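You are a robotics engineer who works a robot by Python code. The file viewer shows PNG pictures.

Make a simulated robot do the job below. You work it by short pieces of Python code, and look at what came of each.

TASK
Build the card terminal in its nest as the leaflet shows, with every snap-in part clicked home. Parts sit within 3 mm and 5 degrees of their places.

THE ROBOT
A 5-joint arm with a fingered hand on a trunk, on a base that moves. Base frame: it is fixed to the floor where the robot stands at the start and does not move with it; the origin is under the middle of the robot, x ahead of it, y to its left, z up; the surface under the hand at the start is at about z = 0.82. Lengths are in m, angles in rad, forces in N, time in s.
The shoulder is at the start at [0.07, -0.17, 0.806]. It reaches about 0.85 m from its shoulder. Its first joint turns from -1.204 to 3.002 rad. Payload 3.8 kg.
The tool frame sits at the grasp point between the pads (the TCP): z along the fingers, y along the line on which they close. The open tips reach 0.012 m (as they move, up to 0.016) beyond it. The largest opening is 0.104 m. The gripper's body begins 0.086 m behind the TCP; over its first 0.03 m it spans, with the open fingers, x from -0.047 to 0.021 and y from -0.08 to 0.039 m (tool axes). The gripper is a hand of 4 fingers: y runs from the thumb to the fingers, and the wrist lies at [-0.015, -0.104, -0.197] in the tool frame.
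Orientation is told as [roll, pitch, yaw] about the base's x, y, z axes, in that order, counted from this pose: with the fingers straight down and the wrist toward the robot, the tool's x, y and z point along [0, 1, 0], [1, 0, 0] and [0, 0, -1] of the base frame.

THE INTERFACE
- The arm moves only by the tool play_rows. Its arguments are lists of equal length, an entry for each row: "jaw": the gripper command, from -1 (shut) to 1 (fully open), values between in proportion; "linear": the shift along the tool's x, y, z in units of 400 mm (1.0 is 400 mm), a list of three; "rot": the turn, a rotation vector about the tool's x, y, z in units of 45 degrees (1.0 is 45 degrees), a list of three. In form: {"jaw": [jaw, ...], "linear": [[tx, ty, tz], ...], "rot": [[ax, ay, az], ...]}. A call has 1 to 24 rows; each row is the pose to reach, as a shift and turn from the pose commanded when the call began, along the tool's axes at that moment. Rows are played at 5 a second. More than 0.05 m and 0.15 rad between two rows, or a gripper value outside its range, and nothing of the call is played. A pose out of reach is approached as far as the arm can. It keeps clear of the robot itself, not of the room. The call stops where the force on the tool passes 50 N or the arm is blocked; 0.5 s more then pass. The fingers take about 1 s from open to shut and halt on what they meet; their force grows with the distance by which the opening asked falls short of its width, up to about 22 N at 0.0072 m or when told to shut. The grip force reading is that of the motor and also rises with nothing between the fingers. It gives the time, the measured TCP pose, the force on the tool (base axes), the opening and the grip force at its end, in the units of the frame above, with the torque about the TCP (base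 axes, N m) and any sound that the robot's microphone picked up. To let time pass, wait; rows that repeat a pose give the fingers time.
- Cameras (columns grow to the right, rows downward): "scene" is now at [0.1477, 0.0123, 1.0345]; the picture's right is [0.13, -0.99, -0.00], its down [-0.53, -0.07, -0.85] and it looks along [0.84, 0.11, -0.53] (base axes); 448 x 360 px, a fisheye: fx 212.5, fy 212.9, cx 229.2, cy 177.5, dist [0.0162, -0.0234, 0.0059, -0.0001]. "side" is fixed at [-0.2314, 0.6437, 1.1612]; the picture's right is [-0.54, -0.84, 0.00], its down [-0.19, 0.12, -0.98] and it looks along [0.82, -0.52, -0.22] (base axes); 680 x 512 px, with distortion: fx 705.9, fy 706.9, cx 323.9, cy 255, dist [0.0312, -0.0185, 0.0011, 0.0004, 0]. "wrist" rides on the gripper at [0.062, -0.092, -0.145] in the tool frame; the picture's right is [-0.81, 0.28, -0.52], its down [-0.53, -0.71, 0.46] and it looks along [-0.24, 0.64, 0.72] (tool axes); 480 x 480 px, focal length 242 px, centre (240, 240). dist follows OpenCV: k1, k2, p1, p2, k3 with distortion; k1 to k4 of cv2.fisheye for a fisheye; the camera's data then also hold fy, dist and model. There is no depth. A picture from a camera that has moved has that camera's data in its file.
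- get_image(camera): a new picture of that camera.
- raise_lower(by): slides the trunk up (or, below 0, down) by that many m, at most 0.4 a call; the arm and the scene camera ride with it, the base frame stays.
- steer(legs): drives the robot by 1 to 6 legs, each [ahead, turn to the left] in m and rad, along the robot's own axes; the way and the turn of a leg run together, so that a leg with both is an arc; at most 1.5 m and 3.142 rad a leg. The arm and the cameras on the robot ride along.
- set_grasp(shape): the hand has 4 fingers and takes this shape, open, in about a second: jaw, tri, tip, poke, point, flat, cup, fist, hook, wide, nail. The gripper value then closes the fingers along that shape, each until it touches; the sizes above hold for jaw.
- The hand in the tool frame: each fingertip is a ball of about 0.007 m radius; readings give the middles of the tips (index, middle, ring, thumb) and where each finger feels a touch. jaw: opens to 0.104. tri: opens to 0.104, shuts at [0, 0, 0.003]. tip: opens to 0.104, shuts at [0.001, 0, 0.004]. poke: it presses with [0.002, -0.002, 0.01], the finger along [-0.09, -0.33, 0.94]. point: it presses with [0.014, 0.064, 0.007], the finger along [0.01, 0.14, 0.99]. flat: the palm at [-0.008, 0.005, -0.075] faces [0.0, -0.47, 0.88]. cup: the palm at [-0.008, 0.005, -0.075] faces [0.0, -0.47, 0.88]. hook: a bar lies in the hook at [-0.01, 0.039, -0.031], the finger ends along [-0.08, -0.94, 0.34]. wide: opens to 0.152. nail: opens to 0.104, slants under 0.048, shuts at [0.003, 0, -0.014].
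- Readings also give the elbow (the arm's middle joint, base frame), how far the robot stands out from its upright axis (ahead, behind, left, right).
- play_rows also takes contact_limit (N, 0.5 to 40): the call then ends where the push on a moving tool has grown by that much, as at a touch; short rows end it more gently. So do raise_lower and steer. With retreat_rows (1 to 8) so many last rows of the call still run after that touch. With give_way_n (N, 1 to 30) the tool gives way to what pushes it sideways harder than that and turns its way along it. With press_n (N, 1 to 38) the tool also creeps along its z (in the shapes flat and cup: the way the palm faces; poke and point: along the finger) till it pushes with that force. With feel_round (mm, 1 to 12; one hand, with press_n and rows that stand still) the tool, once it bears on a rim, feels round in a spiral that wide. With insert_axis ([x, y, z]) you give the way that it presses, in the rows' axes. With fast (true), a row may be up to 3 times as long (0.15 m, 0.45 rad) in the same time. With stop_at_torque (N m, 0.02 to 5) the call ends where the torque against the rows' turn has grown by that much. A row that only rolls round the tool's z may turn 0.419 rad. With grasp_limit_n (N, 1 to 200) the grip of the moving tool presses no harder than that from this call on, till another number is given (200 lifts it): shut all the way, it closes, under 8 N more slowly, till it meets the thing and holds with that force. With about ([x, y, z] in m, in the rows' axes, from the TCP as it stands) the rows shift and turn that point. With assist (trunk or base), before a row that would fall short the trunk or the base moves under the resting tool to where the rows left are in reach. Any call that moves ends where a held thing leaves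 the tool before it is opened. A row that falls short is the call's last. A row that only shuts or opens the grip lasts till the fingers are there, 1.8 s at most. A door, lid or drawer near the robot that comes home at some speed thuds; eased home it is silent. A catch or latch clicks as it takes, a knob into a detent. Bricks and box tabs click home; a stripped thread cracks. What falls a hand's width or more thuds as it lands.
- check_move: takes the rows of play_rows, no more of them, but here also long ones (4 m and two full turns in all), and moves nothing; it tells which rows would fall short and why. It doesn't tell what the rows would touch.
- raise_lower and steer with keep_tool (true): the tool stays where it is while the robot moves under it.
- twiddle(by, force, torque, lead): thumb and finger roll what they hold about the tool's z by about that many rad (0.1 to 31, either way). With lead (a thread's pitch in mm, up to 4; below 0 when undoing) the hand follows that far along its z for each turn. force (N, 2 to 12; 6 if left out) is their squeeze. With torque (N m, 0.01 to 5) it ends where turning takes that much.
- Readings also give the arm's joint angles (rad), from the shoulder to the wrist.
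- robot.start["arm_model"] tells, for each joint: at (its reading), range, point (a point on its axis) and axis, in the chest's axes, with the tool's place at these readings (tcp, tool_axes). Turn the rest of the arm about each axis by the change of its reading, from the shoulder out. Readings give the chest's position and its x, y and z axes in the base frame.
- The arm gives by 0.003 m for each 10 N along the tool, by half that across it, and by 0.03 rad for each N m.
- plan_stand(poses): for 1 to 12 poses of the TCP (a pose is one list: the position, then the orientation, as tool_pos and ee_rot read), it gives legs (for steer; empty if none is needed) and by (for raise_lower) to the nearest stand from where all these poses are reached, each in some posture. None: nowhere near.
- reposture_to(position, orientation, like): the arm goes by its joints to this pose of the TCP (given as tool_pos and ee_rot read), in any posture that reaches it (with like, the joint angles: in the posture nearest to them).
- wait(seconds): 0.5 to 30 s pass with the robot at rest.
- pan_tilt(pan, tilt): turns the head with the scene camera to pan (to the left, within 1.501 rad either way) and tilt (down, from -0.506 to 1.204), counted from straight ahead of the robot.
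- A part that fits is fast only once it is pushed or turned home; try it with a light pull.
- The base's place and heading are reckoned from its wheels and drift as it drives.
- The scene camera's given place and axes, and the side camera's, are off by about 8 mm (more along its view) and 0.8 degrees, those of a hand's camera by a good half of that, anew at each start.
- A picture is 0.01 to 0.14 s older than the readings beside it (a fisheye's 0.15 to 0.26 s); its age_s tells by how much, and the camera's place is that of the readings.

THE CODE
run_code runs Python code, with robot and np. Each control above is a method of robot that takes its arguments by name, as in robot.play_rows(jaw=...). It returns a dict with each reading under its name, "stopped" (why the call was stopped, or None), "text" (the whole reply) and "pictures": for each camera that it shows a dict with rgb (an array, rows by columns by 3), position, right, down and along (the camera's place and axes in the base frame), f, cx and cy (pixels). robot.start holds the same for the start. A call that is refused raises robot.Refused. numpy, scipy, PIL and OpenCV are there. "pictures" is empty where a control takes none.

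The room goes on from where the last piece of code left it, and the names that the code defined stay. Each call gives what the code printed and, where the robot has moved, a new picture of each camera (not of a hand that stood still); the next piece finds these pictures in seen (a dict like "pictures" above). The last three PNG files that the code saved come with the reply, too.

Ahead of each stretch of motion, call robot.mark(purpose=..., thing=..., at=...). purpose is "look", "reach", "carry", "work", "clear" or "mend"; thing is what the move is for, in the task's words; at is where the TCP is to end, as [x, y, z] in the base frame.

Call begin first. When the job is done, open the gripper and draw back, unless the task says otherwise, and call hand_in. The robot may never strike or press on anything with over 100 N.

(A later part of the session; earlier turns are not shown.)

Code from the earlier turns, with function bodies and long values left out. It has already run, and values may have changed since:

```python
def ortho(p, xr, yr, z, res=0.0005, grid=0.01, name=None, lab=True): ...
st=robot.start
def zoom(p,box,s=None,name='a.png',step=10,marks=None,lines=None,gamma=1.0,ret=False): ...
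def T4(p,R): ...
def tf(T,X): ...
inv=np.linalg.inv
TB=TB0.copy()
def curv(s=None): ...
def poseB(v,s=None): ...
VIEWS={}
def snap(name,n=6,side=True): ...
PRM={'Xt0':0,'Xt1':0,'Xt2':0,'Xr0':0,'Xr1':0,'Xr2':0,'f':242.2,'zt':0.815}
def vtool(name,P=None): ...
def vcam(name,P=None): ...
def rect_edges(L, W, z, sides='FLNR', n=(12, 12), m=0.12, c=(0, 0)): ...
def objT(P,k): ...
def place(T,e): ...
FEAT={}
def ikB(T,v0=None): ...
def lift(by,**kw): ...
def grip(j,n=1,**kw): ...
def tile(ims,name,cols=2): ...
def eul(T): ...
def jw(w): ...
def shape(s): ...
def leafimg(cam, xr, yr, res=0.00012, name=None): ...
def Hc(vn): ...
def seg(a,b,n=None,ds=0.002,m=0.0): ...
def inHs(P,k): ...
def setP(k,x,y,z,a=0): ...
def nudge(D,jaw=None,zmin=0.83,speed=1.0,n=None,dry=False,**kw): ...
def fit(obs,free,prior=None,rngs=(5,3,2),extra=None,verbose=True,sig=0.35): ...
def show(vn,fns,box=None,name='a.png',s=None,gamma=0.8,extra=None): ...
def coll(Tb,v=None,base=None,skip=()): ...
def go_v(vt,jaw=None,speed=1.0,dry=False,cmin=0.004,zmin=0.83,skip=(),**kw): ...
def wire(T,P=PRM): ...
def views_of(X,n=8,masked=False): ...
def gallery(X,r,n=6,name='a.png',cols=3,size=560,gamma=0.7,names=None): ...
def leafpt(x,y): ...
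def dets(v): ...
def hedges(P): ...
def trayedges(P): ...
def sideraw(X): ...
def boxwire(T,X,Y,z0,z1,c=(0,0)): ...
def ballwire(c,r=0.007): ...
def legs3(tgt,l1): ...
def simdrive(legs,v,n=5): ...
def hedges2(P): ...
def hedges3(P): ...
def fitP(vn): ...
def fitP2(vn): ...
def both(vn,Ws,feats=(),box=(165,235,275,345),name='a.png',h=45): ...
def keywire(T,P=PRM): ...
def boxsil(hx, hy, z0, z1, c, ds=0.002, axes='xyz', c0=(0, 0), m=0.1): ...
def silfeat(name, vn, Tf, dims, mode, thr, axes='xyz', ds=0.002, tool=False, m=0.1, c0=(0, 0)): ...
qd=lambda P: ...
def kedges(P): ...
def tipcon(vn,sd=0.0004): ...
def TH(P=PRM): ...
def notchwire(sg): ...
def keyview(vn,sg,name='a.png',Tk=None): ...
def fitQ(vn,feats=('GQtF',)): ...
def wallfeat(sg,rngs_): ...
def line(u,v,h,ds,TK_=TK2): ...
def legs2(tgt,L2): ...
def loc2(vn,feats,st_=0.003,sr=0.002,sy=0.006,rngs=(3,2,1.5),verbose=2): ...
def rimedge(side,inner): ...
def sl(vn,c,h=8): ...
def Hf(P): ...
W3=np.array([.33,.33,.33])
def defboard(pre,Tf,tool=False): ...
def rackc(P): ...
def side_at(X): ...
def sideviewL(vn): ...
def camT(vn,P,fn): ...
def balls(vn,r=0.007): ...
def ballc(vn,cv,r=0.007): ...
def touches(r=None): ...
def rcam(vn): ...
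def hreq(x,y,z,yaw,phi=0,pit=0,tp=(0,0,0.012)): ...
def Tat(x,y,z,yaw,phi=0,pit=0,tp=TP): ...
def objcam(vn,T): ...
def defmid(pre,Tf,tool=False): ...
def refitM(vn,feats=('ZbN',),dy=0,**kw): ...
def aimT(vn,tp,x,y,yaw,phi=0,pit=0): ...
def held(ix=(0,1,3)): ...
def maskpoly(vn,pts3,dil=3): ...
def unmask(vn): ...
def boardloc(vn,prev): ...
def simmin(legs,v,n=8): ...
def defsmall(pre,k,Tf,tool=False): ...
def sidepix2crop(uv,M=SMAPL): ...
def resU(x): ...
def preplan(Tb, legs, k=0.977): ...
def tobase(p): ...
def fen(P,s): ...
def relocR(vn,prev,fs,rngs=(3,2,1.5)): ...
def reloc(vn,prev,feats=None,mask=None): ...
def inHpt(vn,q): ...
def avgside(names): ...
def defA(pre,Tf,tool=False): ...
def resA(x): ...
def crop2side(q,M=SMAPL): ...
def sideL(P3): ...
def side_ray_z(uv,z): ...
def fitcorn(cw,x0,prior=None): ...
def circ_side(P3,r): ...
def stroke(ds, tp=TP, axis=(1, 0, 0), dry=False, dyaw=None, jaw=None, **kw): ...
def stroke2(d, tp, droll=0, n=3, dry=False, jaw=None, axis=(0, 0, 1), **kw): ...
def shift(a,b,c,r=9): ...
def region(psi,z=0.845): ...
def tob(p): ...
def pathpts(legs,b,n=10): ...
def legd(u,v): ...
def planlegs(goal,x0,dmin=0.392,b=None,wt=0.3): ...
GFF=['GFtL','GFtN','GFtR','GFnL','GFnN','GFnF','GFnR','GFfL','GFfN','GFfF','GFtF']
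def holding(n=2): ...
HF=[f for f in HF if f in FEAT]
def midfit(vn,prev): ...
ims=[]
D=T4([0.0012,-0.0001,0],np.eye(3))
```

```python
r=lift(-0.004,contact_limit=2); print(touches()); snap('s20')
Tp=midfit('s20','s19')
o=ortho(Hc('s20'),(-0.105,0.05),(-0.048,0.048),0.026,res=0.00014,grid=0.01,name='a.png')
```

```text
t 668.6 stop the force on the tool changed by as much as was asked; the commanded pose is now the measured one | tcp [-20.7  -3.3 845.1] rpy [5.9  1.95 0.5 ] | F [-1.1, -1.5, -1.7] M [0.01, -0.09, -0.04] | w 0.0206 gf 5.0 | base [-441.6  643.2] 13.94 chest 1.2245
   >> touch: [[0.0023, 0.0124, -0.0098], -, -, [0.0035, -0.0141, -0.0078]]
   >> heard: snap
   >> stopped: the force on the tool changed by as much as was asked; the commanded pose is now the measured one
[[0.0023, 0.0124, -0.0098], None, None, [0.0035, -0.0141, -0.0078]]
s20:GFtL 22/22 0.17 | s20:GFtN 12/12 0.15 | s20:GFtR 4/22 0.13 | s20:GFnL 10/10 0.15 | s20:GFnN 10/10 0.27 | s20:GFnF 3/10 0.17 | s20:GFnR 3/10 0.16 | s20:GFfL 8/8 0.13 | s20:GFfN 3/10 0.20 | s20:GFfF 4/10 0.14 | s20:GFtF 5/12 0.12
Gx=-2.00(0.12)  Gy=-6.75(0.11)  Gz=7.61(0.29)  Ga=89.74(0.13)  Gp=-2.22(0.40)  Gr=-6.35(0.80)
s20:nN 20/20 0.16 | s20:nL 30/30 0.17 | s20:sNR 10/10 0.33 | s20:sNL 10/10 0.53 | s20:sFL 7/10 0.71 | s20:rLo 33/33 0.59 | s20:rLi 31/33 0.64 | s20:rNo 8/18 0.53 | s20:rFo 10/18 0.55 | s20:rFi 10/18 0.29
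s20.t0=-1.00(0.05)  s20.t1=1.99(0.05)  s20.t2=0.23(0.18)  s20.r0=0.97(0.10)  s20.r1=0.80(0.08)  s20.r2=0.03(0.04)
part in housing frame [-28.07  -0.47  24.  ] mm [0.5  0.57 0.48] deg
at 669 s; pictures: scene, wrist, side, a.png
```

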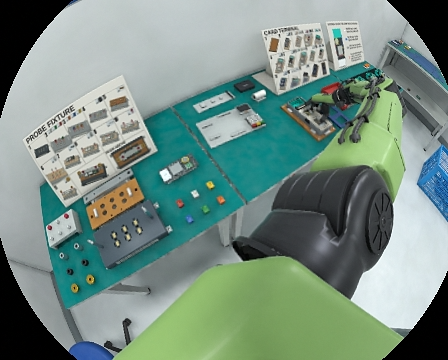

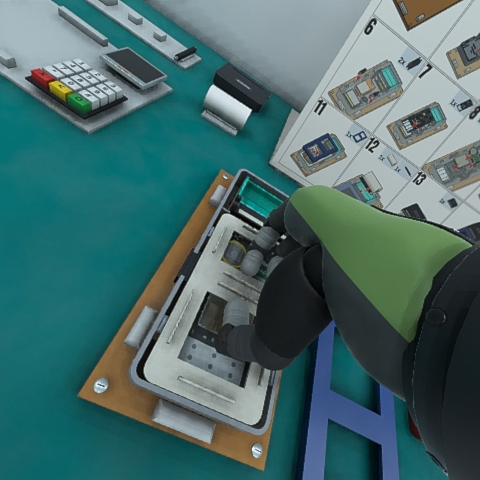

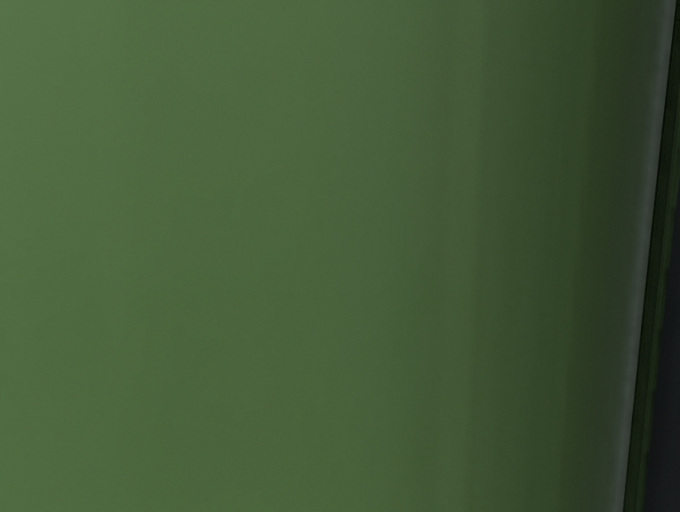

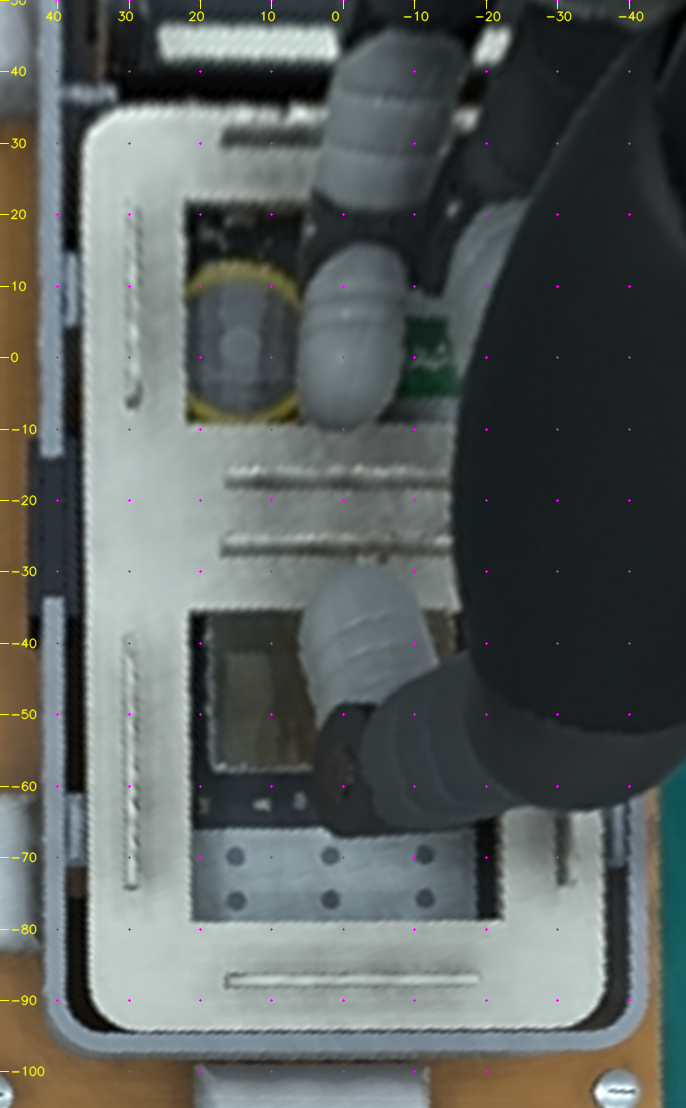

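```python
robot.mark(purpose="clear",thing="midframe",at=tobase([-0.021,-0.003,0.87]))
r=grip(jw(0.0275),2); print(touches()); snap('s21')
if 'pop' not in r['text']:
    r=lift(0.008,contact_limit=2.5); print(touches()); snap('s22')
```

```text
t 670.3 stop None | tcp [-19.6  -2.8 846.2] rpy [5.9  2.12 0.68] | F [0.1, 0.1, 0.1] M [0.03, 0.0, -0.01] | w 0.0277 gf 0.0 | base [-441.6  643.1] 13.95 chest 1.2245
   >> mean force: [0.0, -0.59, -0.21]
   >> joints allow a turn about the tool's z of: [0.0, 0.0]
   tips [[0.0023, 0.0209, -0.0139], [-0.0091, -0.0038, -0.0469], [-0.0247, -0.0067, -0.0544], [0.0023, -0.0221, -0.0149]]
[None, None, None, None]
t 671.3 stop None | tcp [-20.6  -4.  854.2] rpy [6.02 2.18 0.73] | F [0.2, 0.1, -0.3] M [-0.03, 0.01, 0.01] | w 0.0277 gf 0.1 | base [-441.5  643.1] 13.94 chest 1.2308
[None, None, None, None]
at 671 s; pictures: scene, wrist, side
```

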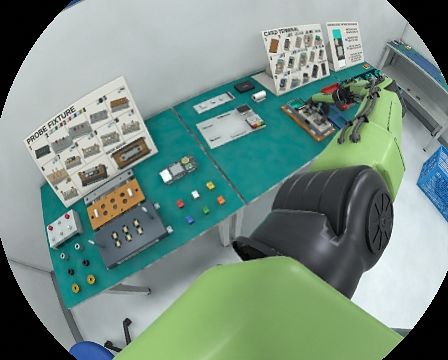

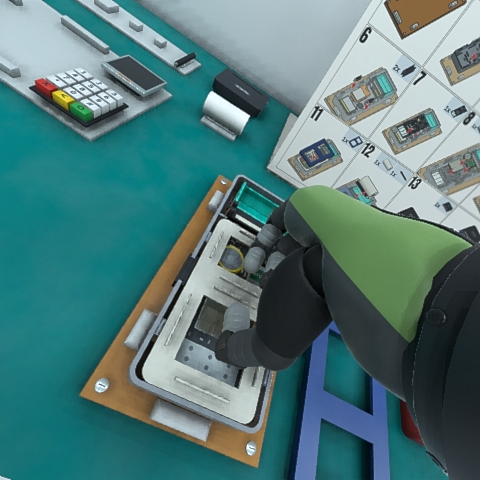

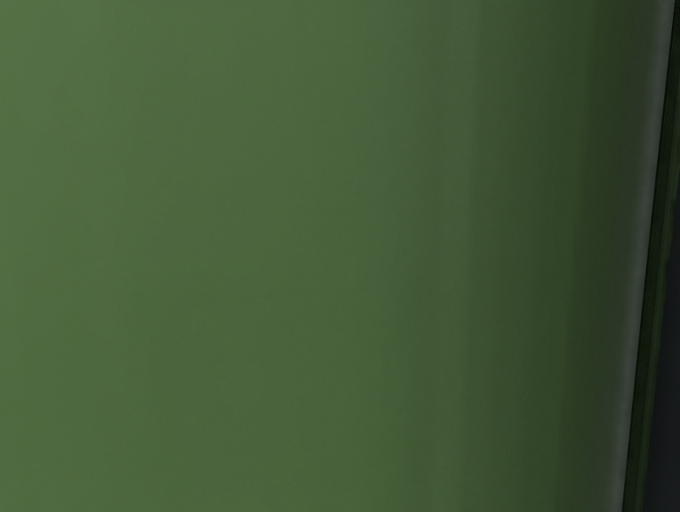

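```python
setP('F1',-0.0281,-0.0005,0.024,0.4)
defmid('F1',lambda P: inHs(P,'F1'))
F1F=['F1tL','F1tN','F1tR','F1nL','F1nN','F1nF','F1nR','F1fL','F1fN','F1fF','F1tF']
F1K=['F1x','F1y','F1z','F1a']
relocR('s21','s20',HF,rngs=(4,3,2,1.5)); relocR('s22','s21',HF,rngs=(4,3,2,1.5))
fit([(v_,f) for v_ in ['s20','s21','s22'] for f in F1F],F1K+['F1p','F1r'],{'F1p':(0,0.004),'F1r':(0,0.004)},rngs=(3,2,1.5),verbose=1)
gallery(np.array([0.10,0.21,0.838]),0.04,n=4,name='a.png',cols=4,size=430,names=['s0','s1','s6','s10'])
gallery(np.array([0.183,0.205,0.834]),0.04,n=4,name='b.png',cols=4,size=430,names=['s0','s1','s6','s15','s5'])
zoom(VIEWS['s5']['side'],(150,325,270,390),12,'c.png',10,gamma=0.8)
```

```text
s21:nN 20/20 0.15 | s21:nL 30/30 0.14 | s21:sNR 10/10 0.28 | s21:sNL 10/10 0.50 | s21:sFL 6/10 0.54 | s21:rLo 33/33 0.59 | s21:rLi 32/33 0.63 | s21:rNo 10/18 0.18 | s21:rFo 10/18 0.47 | s21:rFi 10/18 0.38
s21.t0=-1.43(0.05)  s21.t1=2.16(0.05)  s21.t2=-0.07(0.18)  s21.r0=0.99(0.10)  s21.r1=0.75(0.08)  s21.r2=-0.05(0.04)
s22:nN 20/20 0.14 | s22:nL 30/30 0.16 | s22:sNR 10/10 0.34 | s22:sNL 10/10 0.64 | s22:sFL 7/10 0.73 | s22:rLo 33/33 0.55 | s22:rLi 33/33 0.62 | s22:rNo 7/18 0.17 | s22:rFo 10/18 0.51 | s22:rFi 10/18 0.32
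s22.t0=-1.07(0.06)  s22.t1=2.96(0.06)  s22.t2=-0.70(0.20)  s22.r0=0.99(0.10)  s22.r1=0.73(0.08)  s22.r2=-0.02(0.04)
s20:F1tL 22/22 0.20 | s20:F1tN 12/12 0.29 | s20:F1tR 4/22 0.27 | s20:F1nL 10/10 0.17 | s20:F1nN 10/10 0.08 | s20:F1nF 3/10 0.42 | s20:F1nR 3/10 0.05 | s20:F1fL 8/8 0.12 | s20:F1fN 3/10 0.33 | s20:F1fF 3/10 0.18 | s20:F1tF 5/12 0.17 | s21:F1tL 22/22 0.16 | s21:F1tN 12/12 0.13 | s21:F1tR 4/22 0.20 | s21:F1nL 10/10 0.20 | s21:F1nN 10/10 0.38 | s21:F1nF 3/10 0.06 | s21:F1nR 3/10 0.31 | s21:F1fL 8/8 0.15 | s21:F1fN 7/10 0.22 | s21:F1fF 3/10 0.16 | s21:F1tF 5/12 0.07 | s22:F1tL 22/22 0.22 | s22:F1tN 12/12 0.14 | s22:F1tR 5/22 0.17 | s22:F1nL 10/10 0.16 | s22:F1nN 10/10 0.34 | s22:F1nF 4/10 0.11 | s22:F1nR 2/10 0.36 | s22:F1fL 8/8 0.11 | s22:F1fN 8/10 0.17 | s22:F1fF 4/10 0.22 | s22:F1tF 5/12 0.20
F1x=-28.08(0.05)  F1y=-0.53(0.05)  F1z=23.77(0.15)  F1a=0.47(0.07)  F1p=0.13(0.14)  F1r=0.02(0.20)
(0.127, 's1', array([114., 405.]), array([  25.,    1., -166.]))
(0.15, 's0', array([ 92., 390.]), array([  12.,    5., -198.]))
(0.161, 's10', array([335., 405.]), array([  30., -154., -132.]))
(0.258, 's6', array([208., 467.]), array([ 104., -132., -314.]))
(0.154, 's1', array([240., 444.]), array([ 108.,   -4., -170.]))
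(0.167, 's5', array([222., 443.]), array([ 107.,    3., -191.]))
(0.176, 's0', array([206., 425.]), array([  95.,   -0., -202.]))
(0.291, 's15', array([128.,  75.]), array([ 297.,  143., -182.]))
at 671 s; pictures: a.png, b.png, c.png
```

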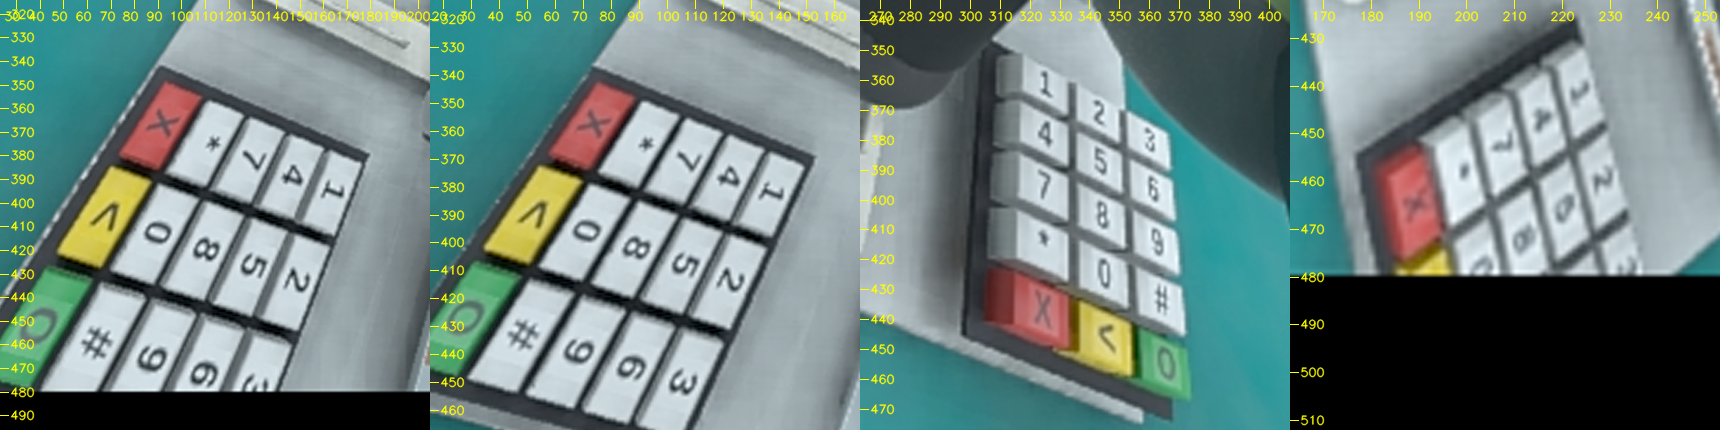

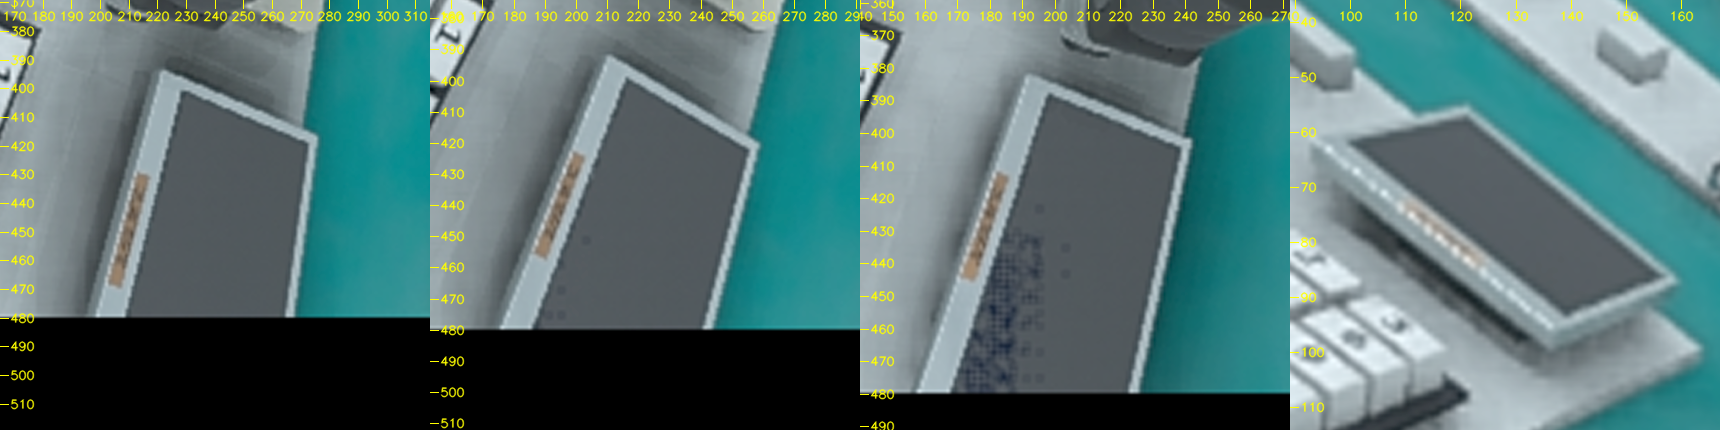

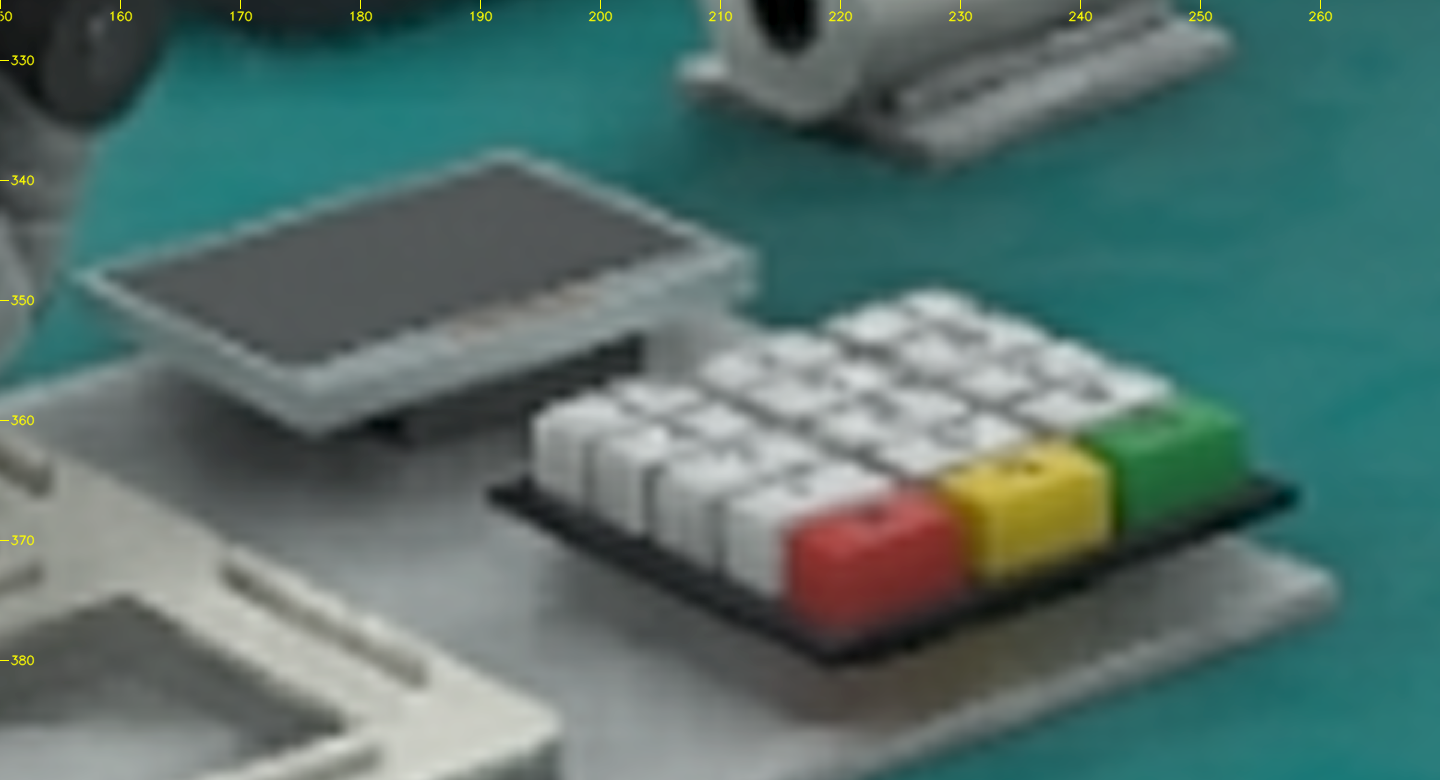

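```python
print([k for k in PRM if k[:2] in ('KP','DP')], W3)
setP('KP',0.1005,0.2055,0.832,-6.5); PRM.update({'KPL':0.058,'KPW':0.058,'KPT':0.002,'KPH':0.009})
setP('DP',0.183,0.198,0.835,-6.5); PRM.update({'DPL':0.047,'DPW':0.059,'DPT':0.005})
ims=[]
for vn in ['s0','s10','s15']:
    for z in [0.0,0.009]: ims.append(ortho(objcam(vn,objT(PRM,'KP')),(-0.04,0.04),(-0.04,0.04),z,res=0.00015,grid=0.01))
tile([ims[i] for i in (0,2,4,1,3,5)],'a.png',3)
ims=[]
for vn in ['s0','s6','s15']: ims.append(ortho(objcam(vn,objT(PRM,'DP')),(-0.04,0.04),(-0.04,0.04),0,res=0.00015,grid=0.01))
tile(ims,'b.png',3)
```

```text
[] [0.33 0.33 0.33]
at 671 s; pictures: a.png, b.png
```

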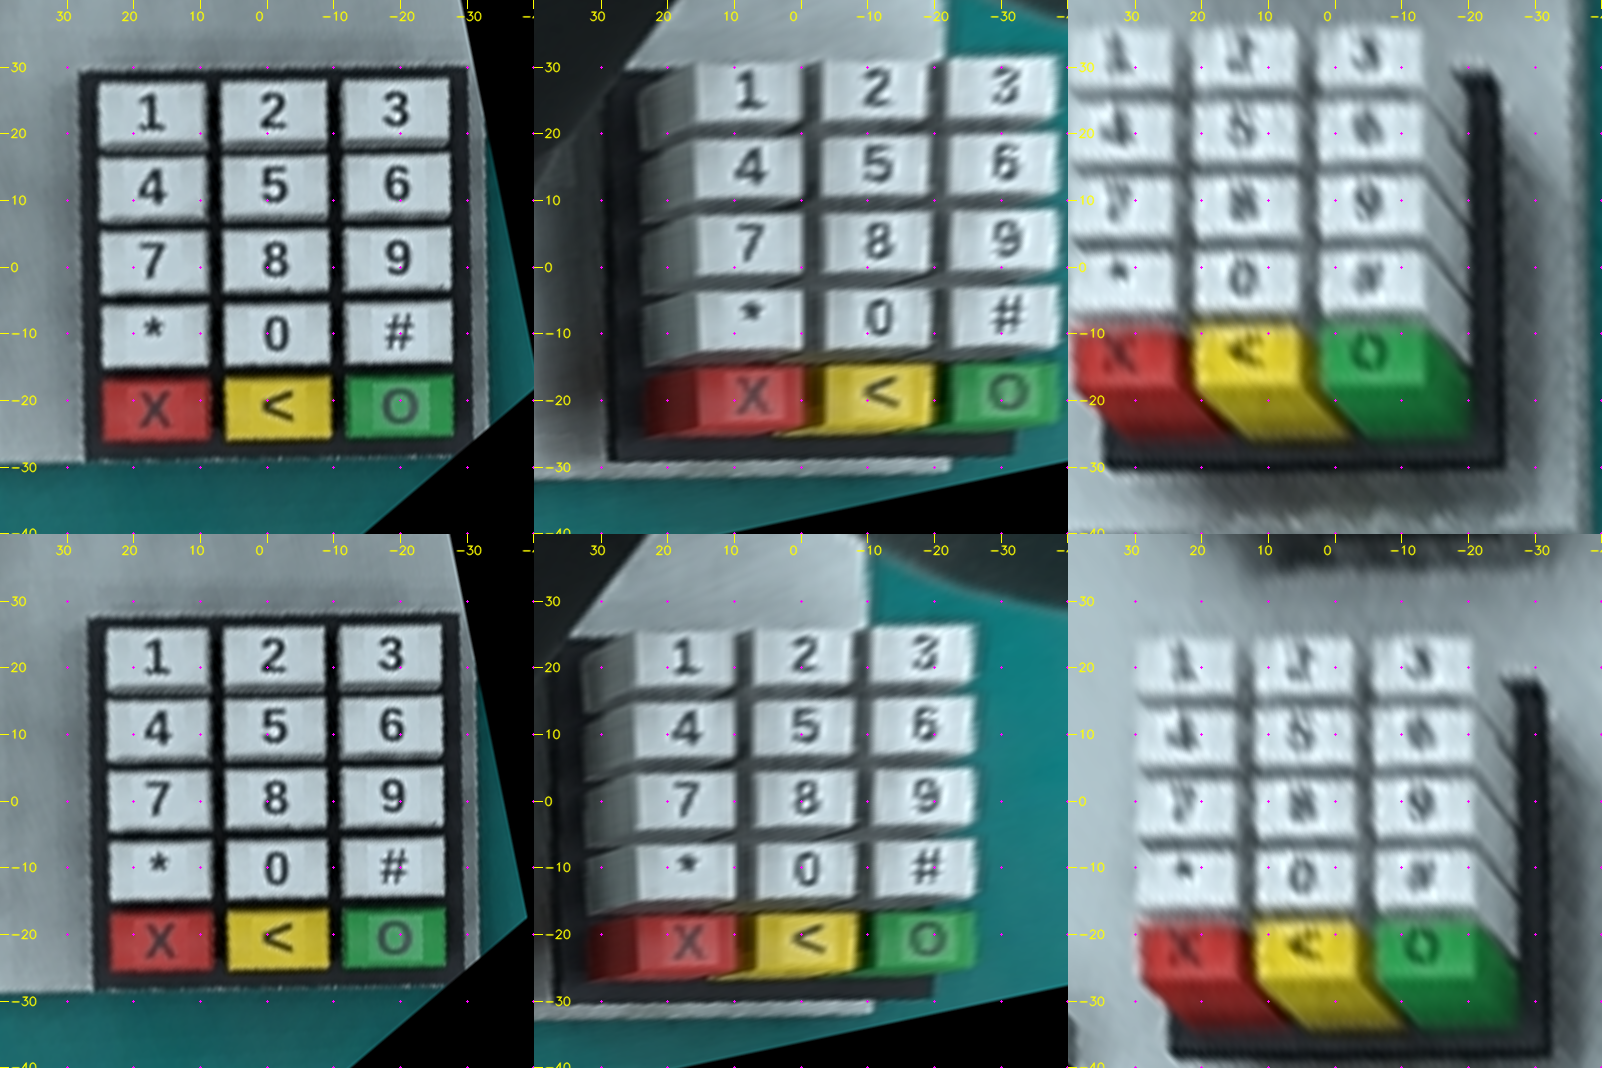

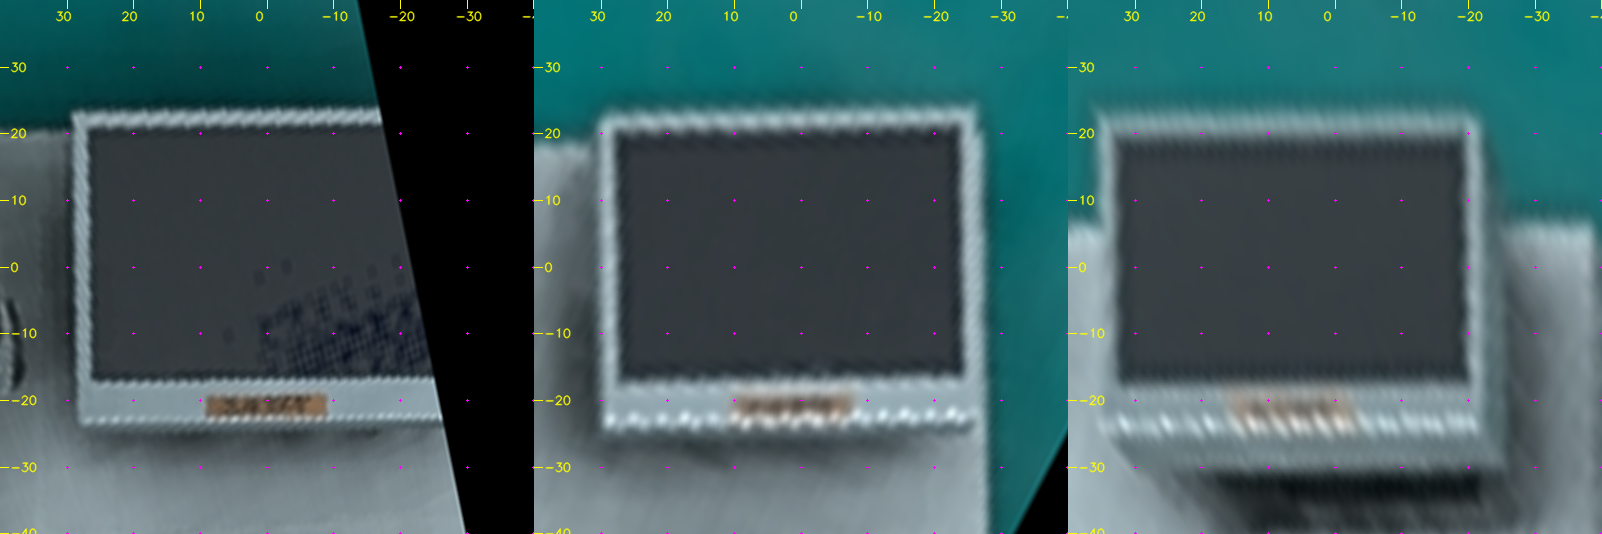

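```python
g=views_of(leafpt(0.375,0.145),30); print([(a[1],a[0]) for a in g])
ims=[];acc=[]
for a in g[:6]:
    o=leafimg(vcam(a[1]),(0.355,0.42),(0.125,0.19),0.065/570); ims.append((255*(o/255.)**0.75).astype(np.uint8))
tile(ims,'a.png',3)
```

```text
[('c4', 0.192), ('c6', 0.192), ('c7', 0.192), ('f3', 0.193), ('c5', 0.194), ('f2', 0.198), ('f4', 0.198), ('c3', 0.205), ('f1', 0.214), ('j3', 0.326), ('j2', 0.328), ('j4', 0.351), ('j1', 0.354), ('i3', 0.372), ('i2', 0.374), ('i1', 0.378), ('i4', 0.396), ('g7', 0.403), ('n1', 0.526), ('w1', 0.821)]
at 671 s; pictures: a.png
```

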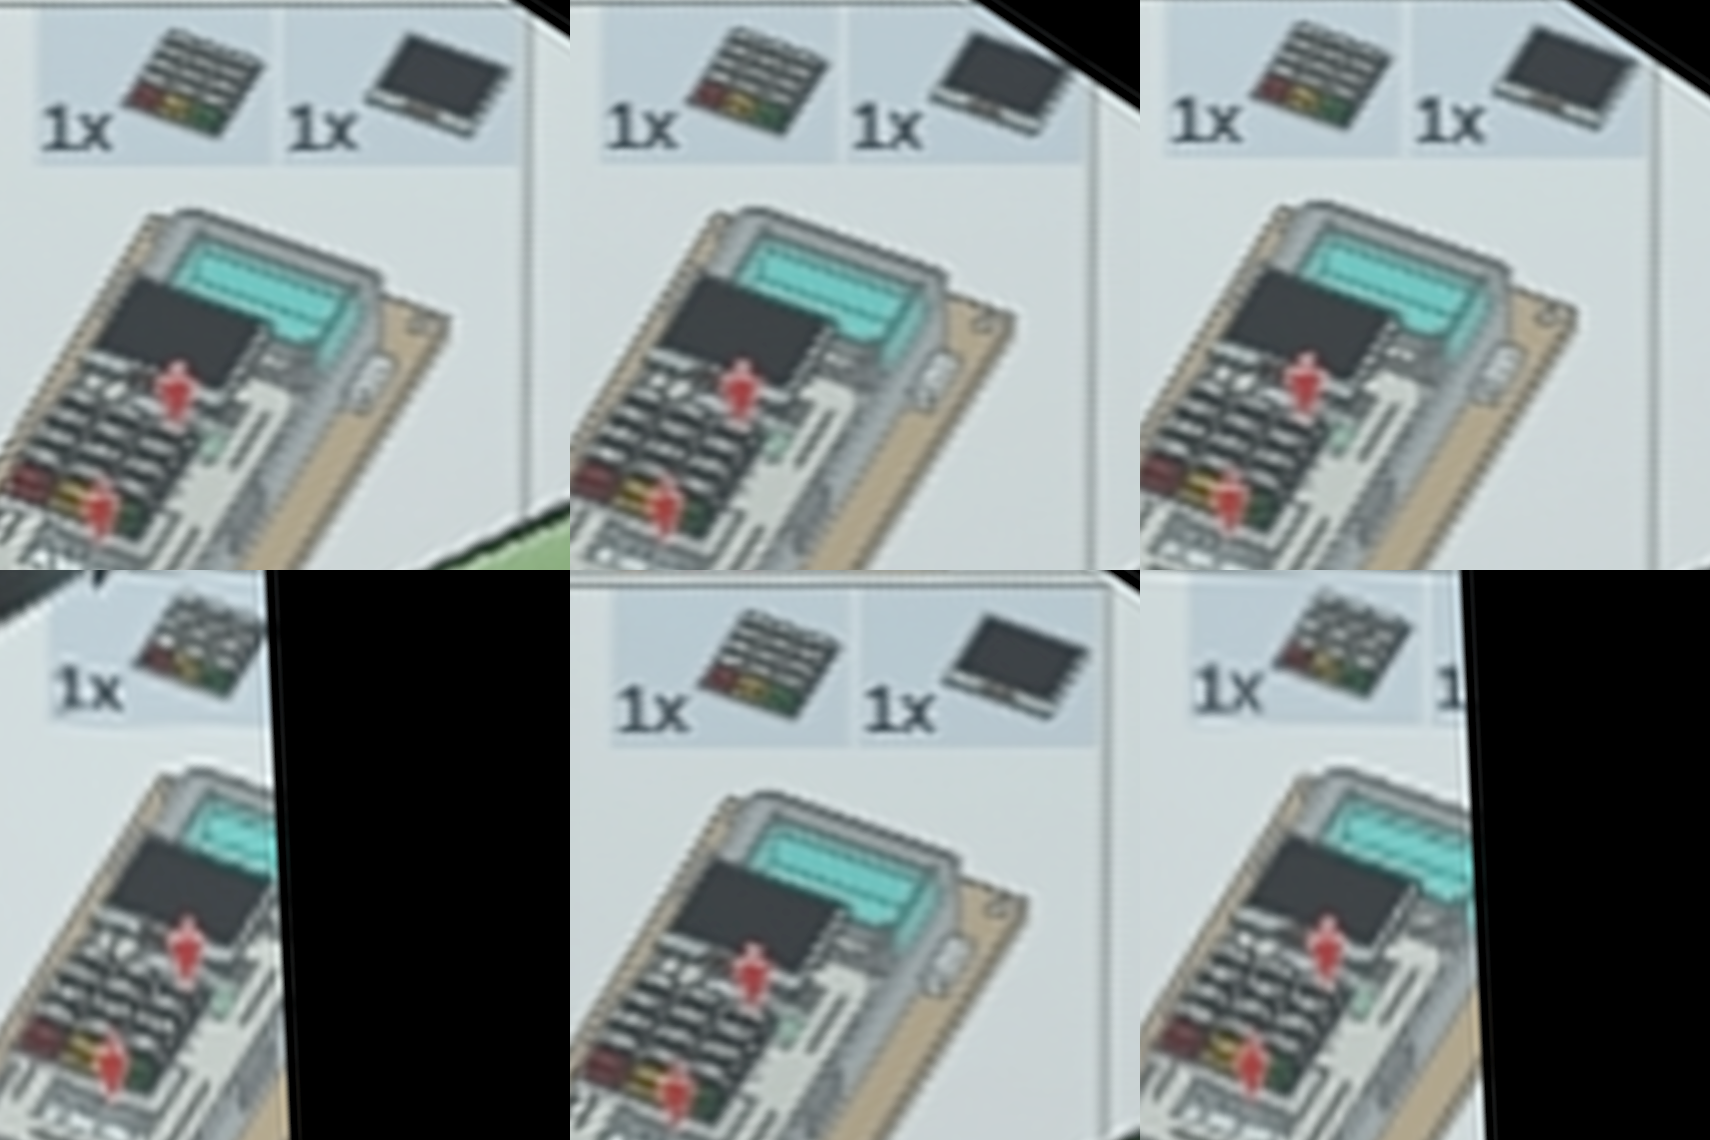

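```python
setP('KP',0.1007,0.2044,0.832,-6.2); PRM.update({'KPL':0.058,'KPW':0.058,'KPT':0.002,'KPH':0.009,'KPl':0.0515,'KPw':0.050,'KPc':0.0})
def keyedge(P,s,z):
    l,w,c=P['KPl'],P['KPw'],P['KPc']; E=[]
    if s in 'FN':
        x=c+(l/2 if s=='F' else -l/2)
        for y0 in (-0.0175,0,0.0175):
            a,b=(x,y0-0.005,z),(x,y0+0.005,z); E.append(seg(a,b,4) if s=='F' else seg(b,a,4))
    else:
        y=w/2 if s=='L' else -w/2
        for x0 in np.array([-2,-1,0,1,2])*0.0106+c:
            a,b=(x0+0.002,y,z),(x0-0.002,y,z); E.append(seg(a,b,2) if s=='L' else seg(b,a,2))
    return np.vstack([a for a,b in E]),np.vstack([b for a,b in E])
def defkey(pre,Tf,tool=False):
    ex=('tool',) if tool else ()
    for s in 'FLNR':
        FEAT[pre+'t'+s]=((lambda P,s=s: place(Tf(P),rect_edges(P['KPL'],P['KPW'],0,s,n=(12,12),m=0.06))),-W3,8)+ex
        FEAT[pre+'b'+s]=((lambda P,s=s: place(Tf(P),rect_edges(P['KPL'],P['KPW'],-P['KPT'],s,n=(12,12),m=0.06))),-W3,8)+ex
        FEAT[pre+'k'+s]=((lambda P,s=s: place(Tf(P),keyedge(P,s,P['KPH']))),'any',8)+ex
        FEAT[pre+'q'+s]=((lambda P,s=s: place(Tf(P),keyedge(P,s,0))),'any',8)+ex
defkey('KP',lambda P: objT(P,'KP'))
for v_ in ['s0','s1','s5']: print(v_,objcam(v_,objT(PRM,'KP'))['position'].round(3))
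obs=[(v_,'KP'+f) for v_ in ['s0','s1'] for f in ['tF','tL','tN','tR','kF','kL','kN','kR']]+[(v_,'KP'+f) for v_ in ['s8','s9','s10'] for f in ['bL','bN','kR','kF','qL','qN']]
fr=['KPx','KPy','KPz','KPa','KPL','KPW','KPT','KPH','KPl','KPw','KPc']
fit(obs,fr,{'KPT':(0.002,0.0003)},rngs=(3,2,1.5))
print({k:round(PRM[k]*1000,2) for k in fr})
a=show('s1',['KP'+f for f in ['tF','tL','tN','tR','kF','kL','kN','kR']],(20,330,200,480),None,4.5); b=show('s10',['KP'+f for f in ['bL','bN','kR','kF','qL','qN']],(260,330,400,480),None,4.5)
tile([a,b],'a.png')
```

```text
s0 [-0.013 -0.     0.204]
s1 [-0.026  0.002  0.172]
s5 [-0.024 -0.005  0.193]
s0:KPtF 12/12 0.18 | s0:KPtL 12/12 0.08 | s0:KPtN 11/12 0.30 | s0:KPtR 11/12 0.06 | s0:KPkF 12/12 0.17 | s0:KPkL 10/10 0.09 | s0:KPkN 12/12 0.11 | s0:KPkR 10/10 0.10 | s1:KPtF 10/12 0.22 | s1:KPtL 12/12 0.09 | s1:KPtN 12/12 0.13 | s1:KPtR 0/12 0.00 | s1:KPkF 10/12 0.16 | s1:KPkL 10/10 0.07 | s1:KPkN 12/12 0.22 | s1:KPkR 1/10 0.13 | s8:KPbL 10/12 0.23 | s8:KPbN 12/12 0.11 | s8:KPkR 10/10 0.42 | s8:KPkF 12/12 0.34 | s8:KPqL 9/10 0.28 | s8:KPqN 12/12 0.46 | s9:KPbL 10/12 0.06 | s9:KPbN 12/12 0.19 | s9:KPkR 10/10 0.16 | s9:KPkF 12/12 0.51 | s9:KPqL 8/10 0.15 | s9:KPqN 11/12 0.41 | s10:KPbL 12/12 0.29 | s10:KPbN 12/12 0.13 | s10:KPkR 10/10 0.33 | s10:KPkF 12/12 0.47 | s10:KPqL 10/10 0.24 | s10:KPqN 11/12 0.41
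KPx=101.01(0.05)  KPy=204.09(0.03)  KPz=831.85(0.13)  KPa=-5.64(0.07)  KPL=58.45(0.10)  KPW=58.45(0.10)  KPT=1.99(0.17)  KPH=8.48(0.19)  KPl=51.24(0.09)  KPw=50.38(0.11)  KPc=-0.21(0.07)
{'KPx': np.float64(101.01), 'KPy': np.float64(204.09), 'KPz': np.float64(831.85), 'KPa': np.float64(-98.45), 'KPL': np.float64(58.45), 'KPW': np.float64(58.45), 'KPT': np.float64(1.99), 'KPH': np.float64(8.48), 'KPl': np.float64(51.24), 'KPw': np.float64(50.38), 'KPc': np.float64(-0.21)}
at 671 s; pictures: a.png
```

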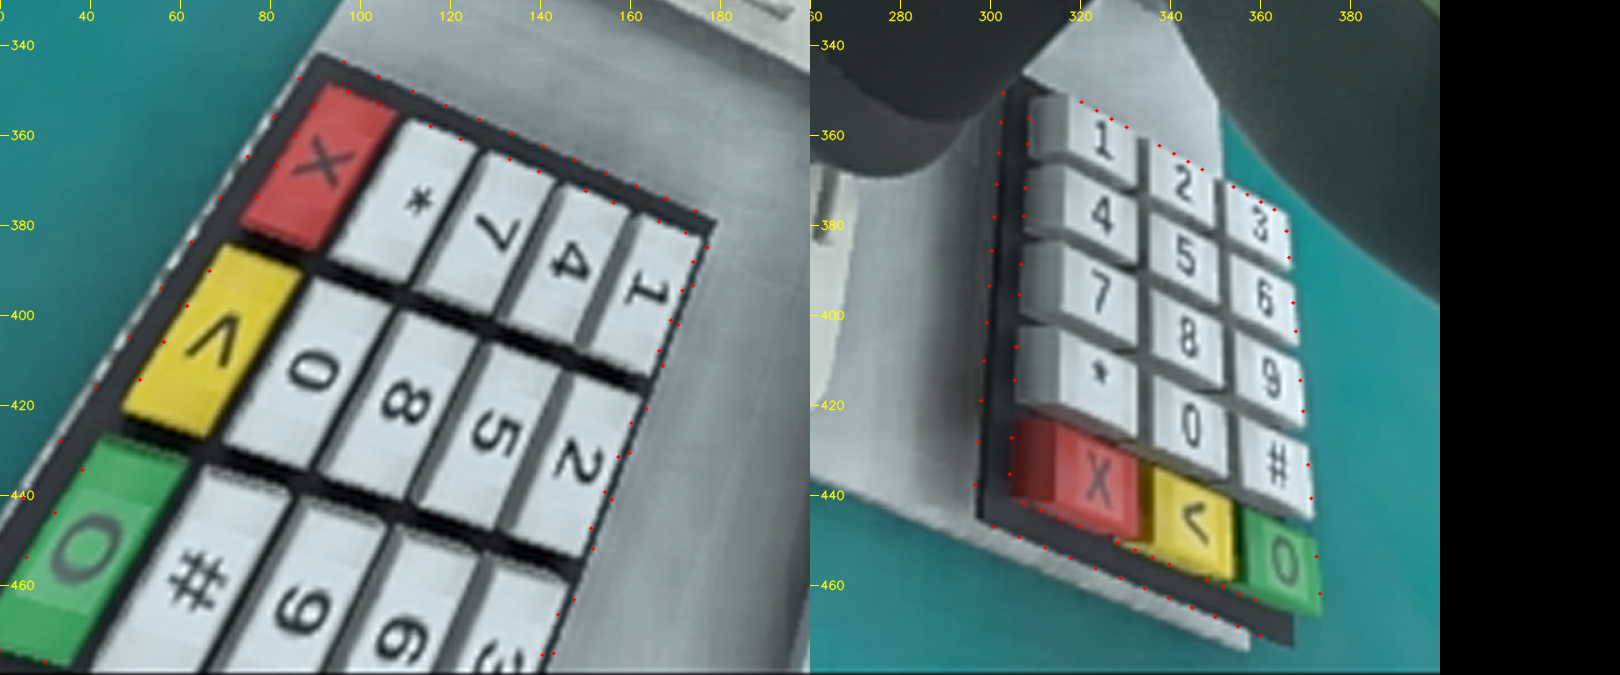

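```python
TK_=objT(PRM,'KP'); pK=tf(TK_,np.array([-0.0002,0,0])); yK=np.degrees(PRM['KPa'])
TT=(0.0,0.0,0.004)
Tb=Tat(pK[0],pK[1],0.875,yK,0,-1.2,tp=TT); v=ikB(inv(TB)@Tb); print(v.round(3),curv().round(3))
vc=curv()
for h in [1.285]:
  for s in np.linspace(0,1,9):
    vv=vc+(v-vc)*s; vv[5]=h; T_=TB@poseB(vv); print(h,(T_[:3,3]*1000).round(),coll(T_,vv))
```

```text
[-0.981  1.796  1.552 -0.195  2.074  1.287] [-0.953  1.504  0.71   0.813  1.756  1.231]
1.285 [-21.  -4. 908.] (0.0486, 'housing', 0)
1.285 [  6.  16. 901.] (0.041, 'housing', 0)
1.285 [ 29.  38. 894.] (0.0344, 'housing', 0)
1.285 [ 50.  63. 888.] (0.0336, 'housing', 0)
1.285 [ 67.  89. 884.] (0.0477, 'housing', 0)
1.285 [ 81. 117. 880.] (0.0578, 'rack', 0)
1.285 [ 91. 146. 878.] (0.0366, 'rack', 0)
1.285 [ 98. 175. 877.] (0.0294, 'rack', 0)
1.285 [101. 204. 877.] (0.0302, 'rack', 0)
at 671 s; pictures: none, as the robot has not moved
```

```python
robot.mark(purpose="reach",thing="keypad",at=tobase([pK[0],pK[1],0.845]))
r=lift(1.285-curv()[5]); snap('s23'); r=shape('tri')
r=go_v(v,jaw=jw(0.060),speed=0.9); snap('t0')
KF=['KPbL','KPbN','KPkR','KPkF','KPqL','KPqN']
loc2('t0',KF+['ZtL'],st_=0.004,sr=0.004,rngs=(5,3,2,1.5))
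print(eul(inv(TK_)@vtool('t0')),st['fingertips'])
show('t0',KF+['ZtL'],(0,150,320,420),'a.png',4)
```

```text
t 672.6 stop None | tcp [-20.2  -4.4 907.6] rpy [6.07 2.06 0.73] | F [-0.4, -0.2, 0.2] M [-0.03, -0.02, 0.01] | w 0.0277 gf 0.1 | base [-441.5  643. ] 13.93 chest 1.286
t 673.5 stop None | tcp [-20.3  -4.3 908.1] rpy [6.02 2.18 0.73] | F [0.2, 0.0, 0.2] M [0.0, -0.02, -0.01] | w 0.0951 gf 0.2 | base [-441.4  642.9] 13.93 chest 1.286
   tips [[0.0081, 0.0571, 0.0029], [-0.0095, 0.0543, 0.0041], [-0.0247, -0.0067, -0.0544], [0.0012, -0.0575, 0.0021]]
rows 9 z min 0.8774 max 0.9035 end 0.8778 (0.0307, 'rack', 0) every row is in reach
t 676.7 stop None | tcp [ 99.  203.8 878.2] rpy [ 0.17 -0.92 -5.74] | F [-0.5, 0.0, -0.7] M [0.01, 0.01, 0.0] | w 0.0579 gf 0.1 | base [-441.3  643.1] 13.92 chest 1.2882
   >> joints allow a turn about the tool's z of: [0.0, 0.0]
t0:KPbL 12/12 0.14 | t0:KPbN 8/12 0.04 | t0:KPkR 0/10 0.00 | t0:KPkF 12/12 0.41 | t0:KPqL 10/10 0.22 | t0:KPqN 8/12 0.05 | t0:ZtL 17/30 0.07
t0.t0=0.68(0.25)  t0.t1=0.36(0.26)  t0.t2=-0.03(0.56)  t0.r0=-0.01(0.16)  t0.r1=0.05(0.21)  t0.r2=-0.09(0.19)
[-1.38 -0.04 46.34] mm [179.13  -0.16  89.81] deg [[0.0088, 0.0376, 0.0037], [-0.0094, 0.0356, 0.0039], [-0.0243, -0.0067, -0.0558], [0.0007, -0.0348, 0.0027]]
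at 677 s; pictures: scene, wrist, side, a.png
```

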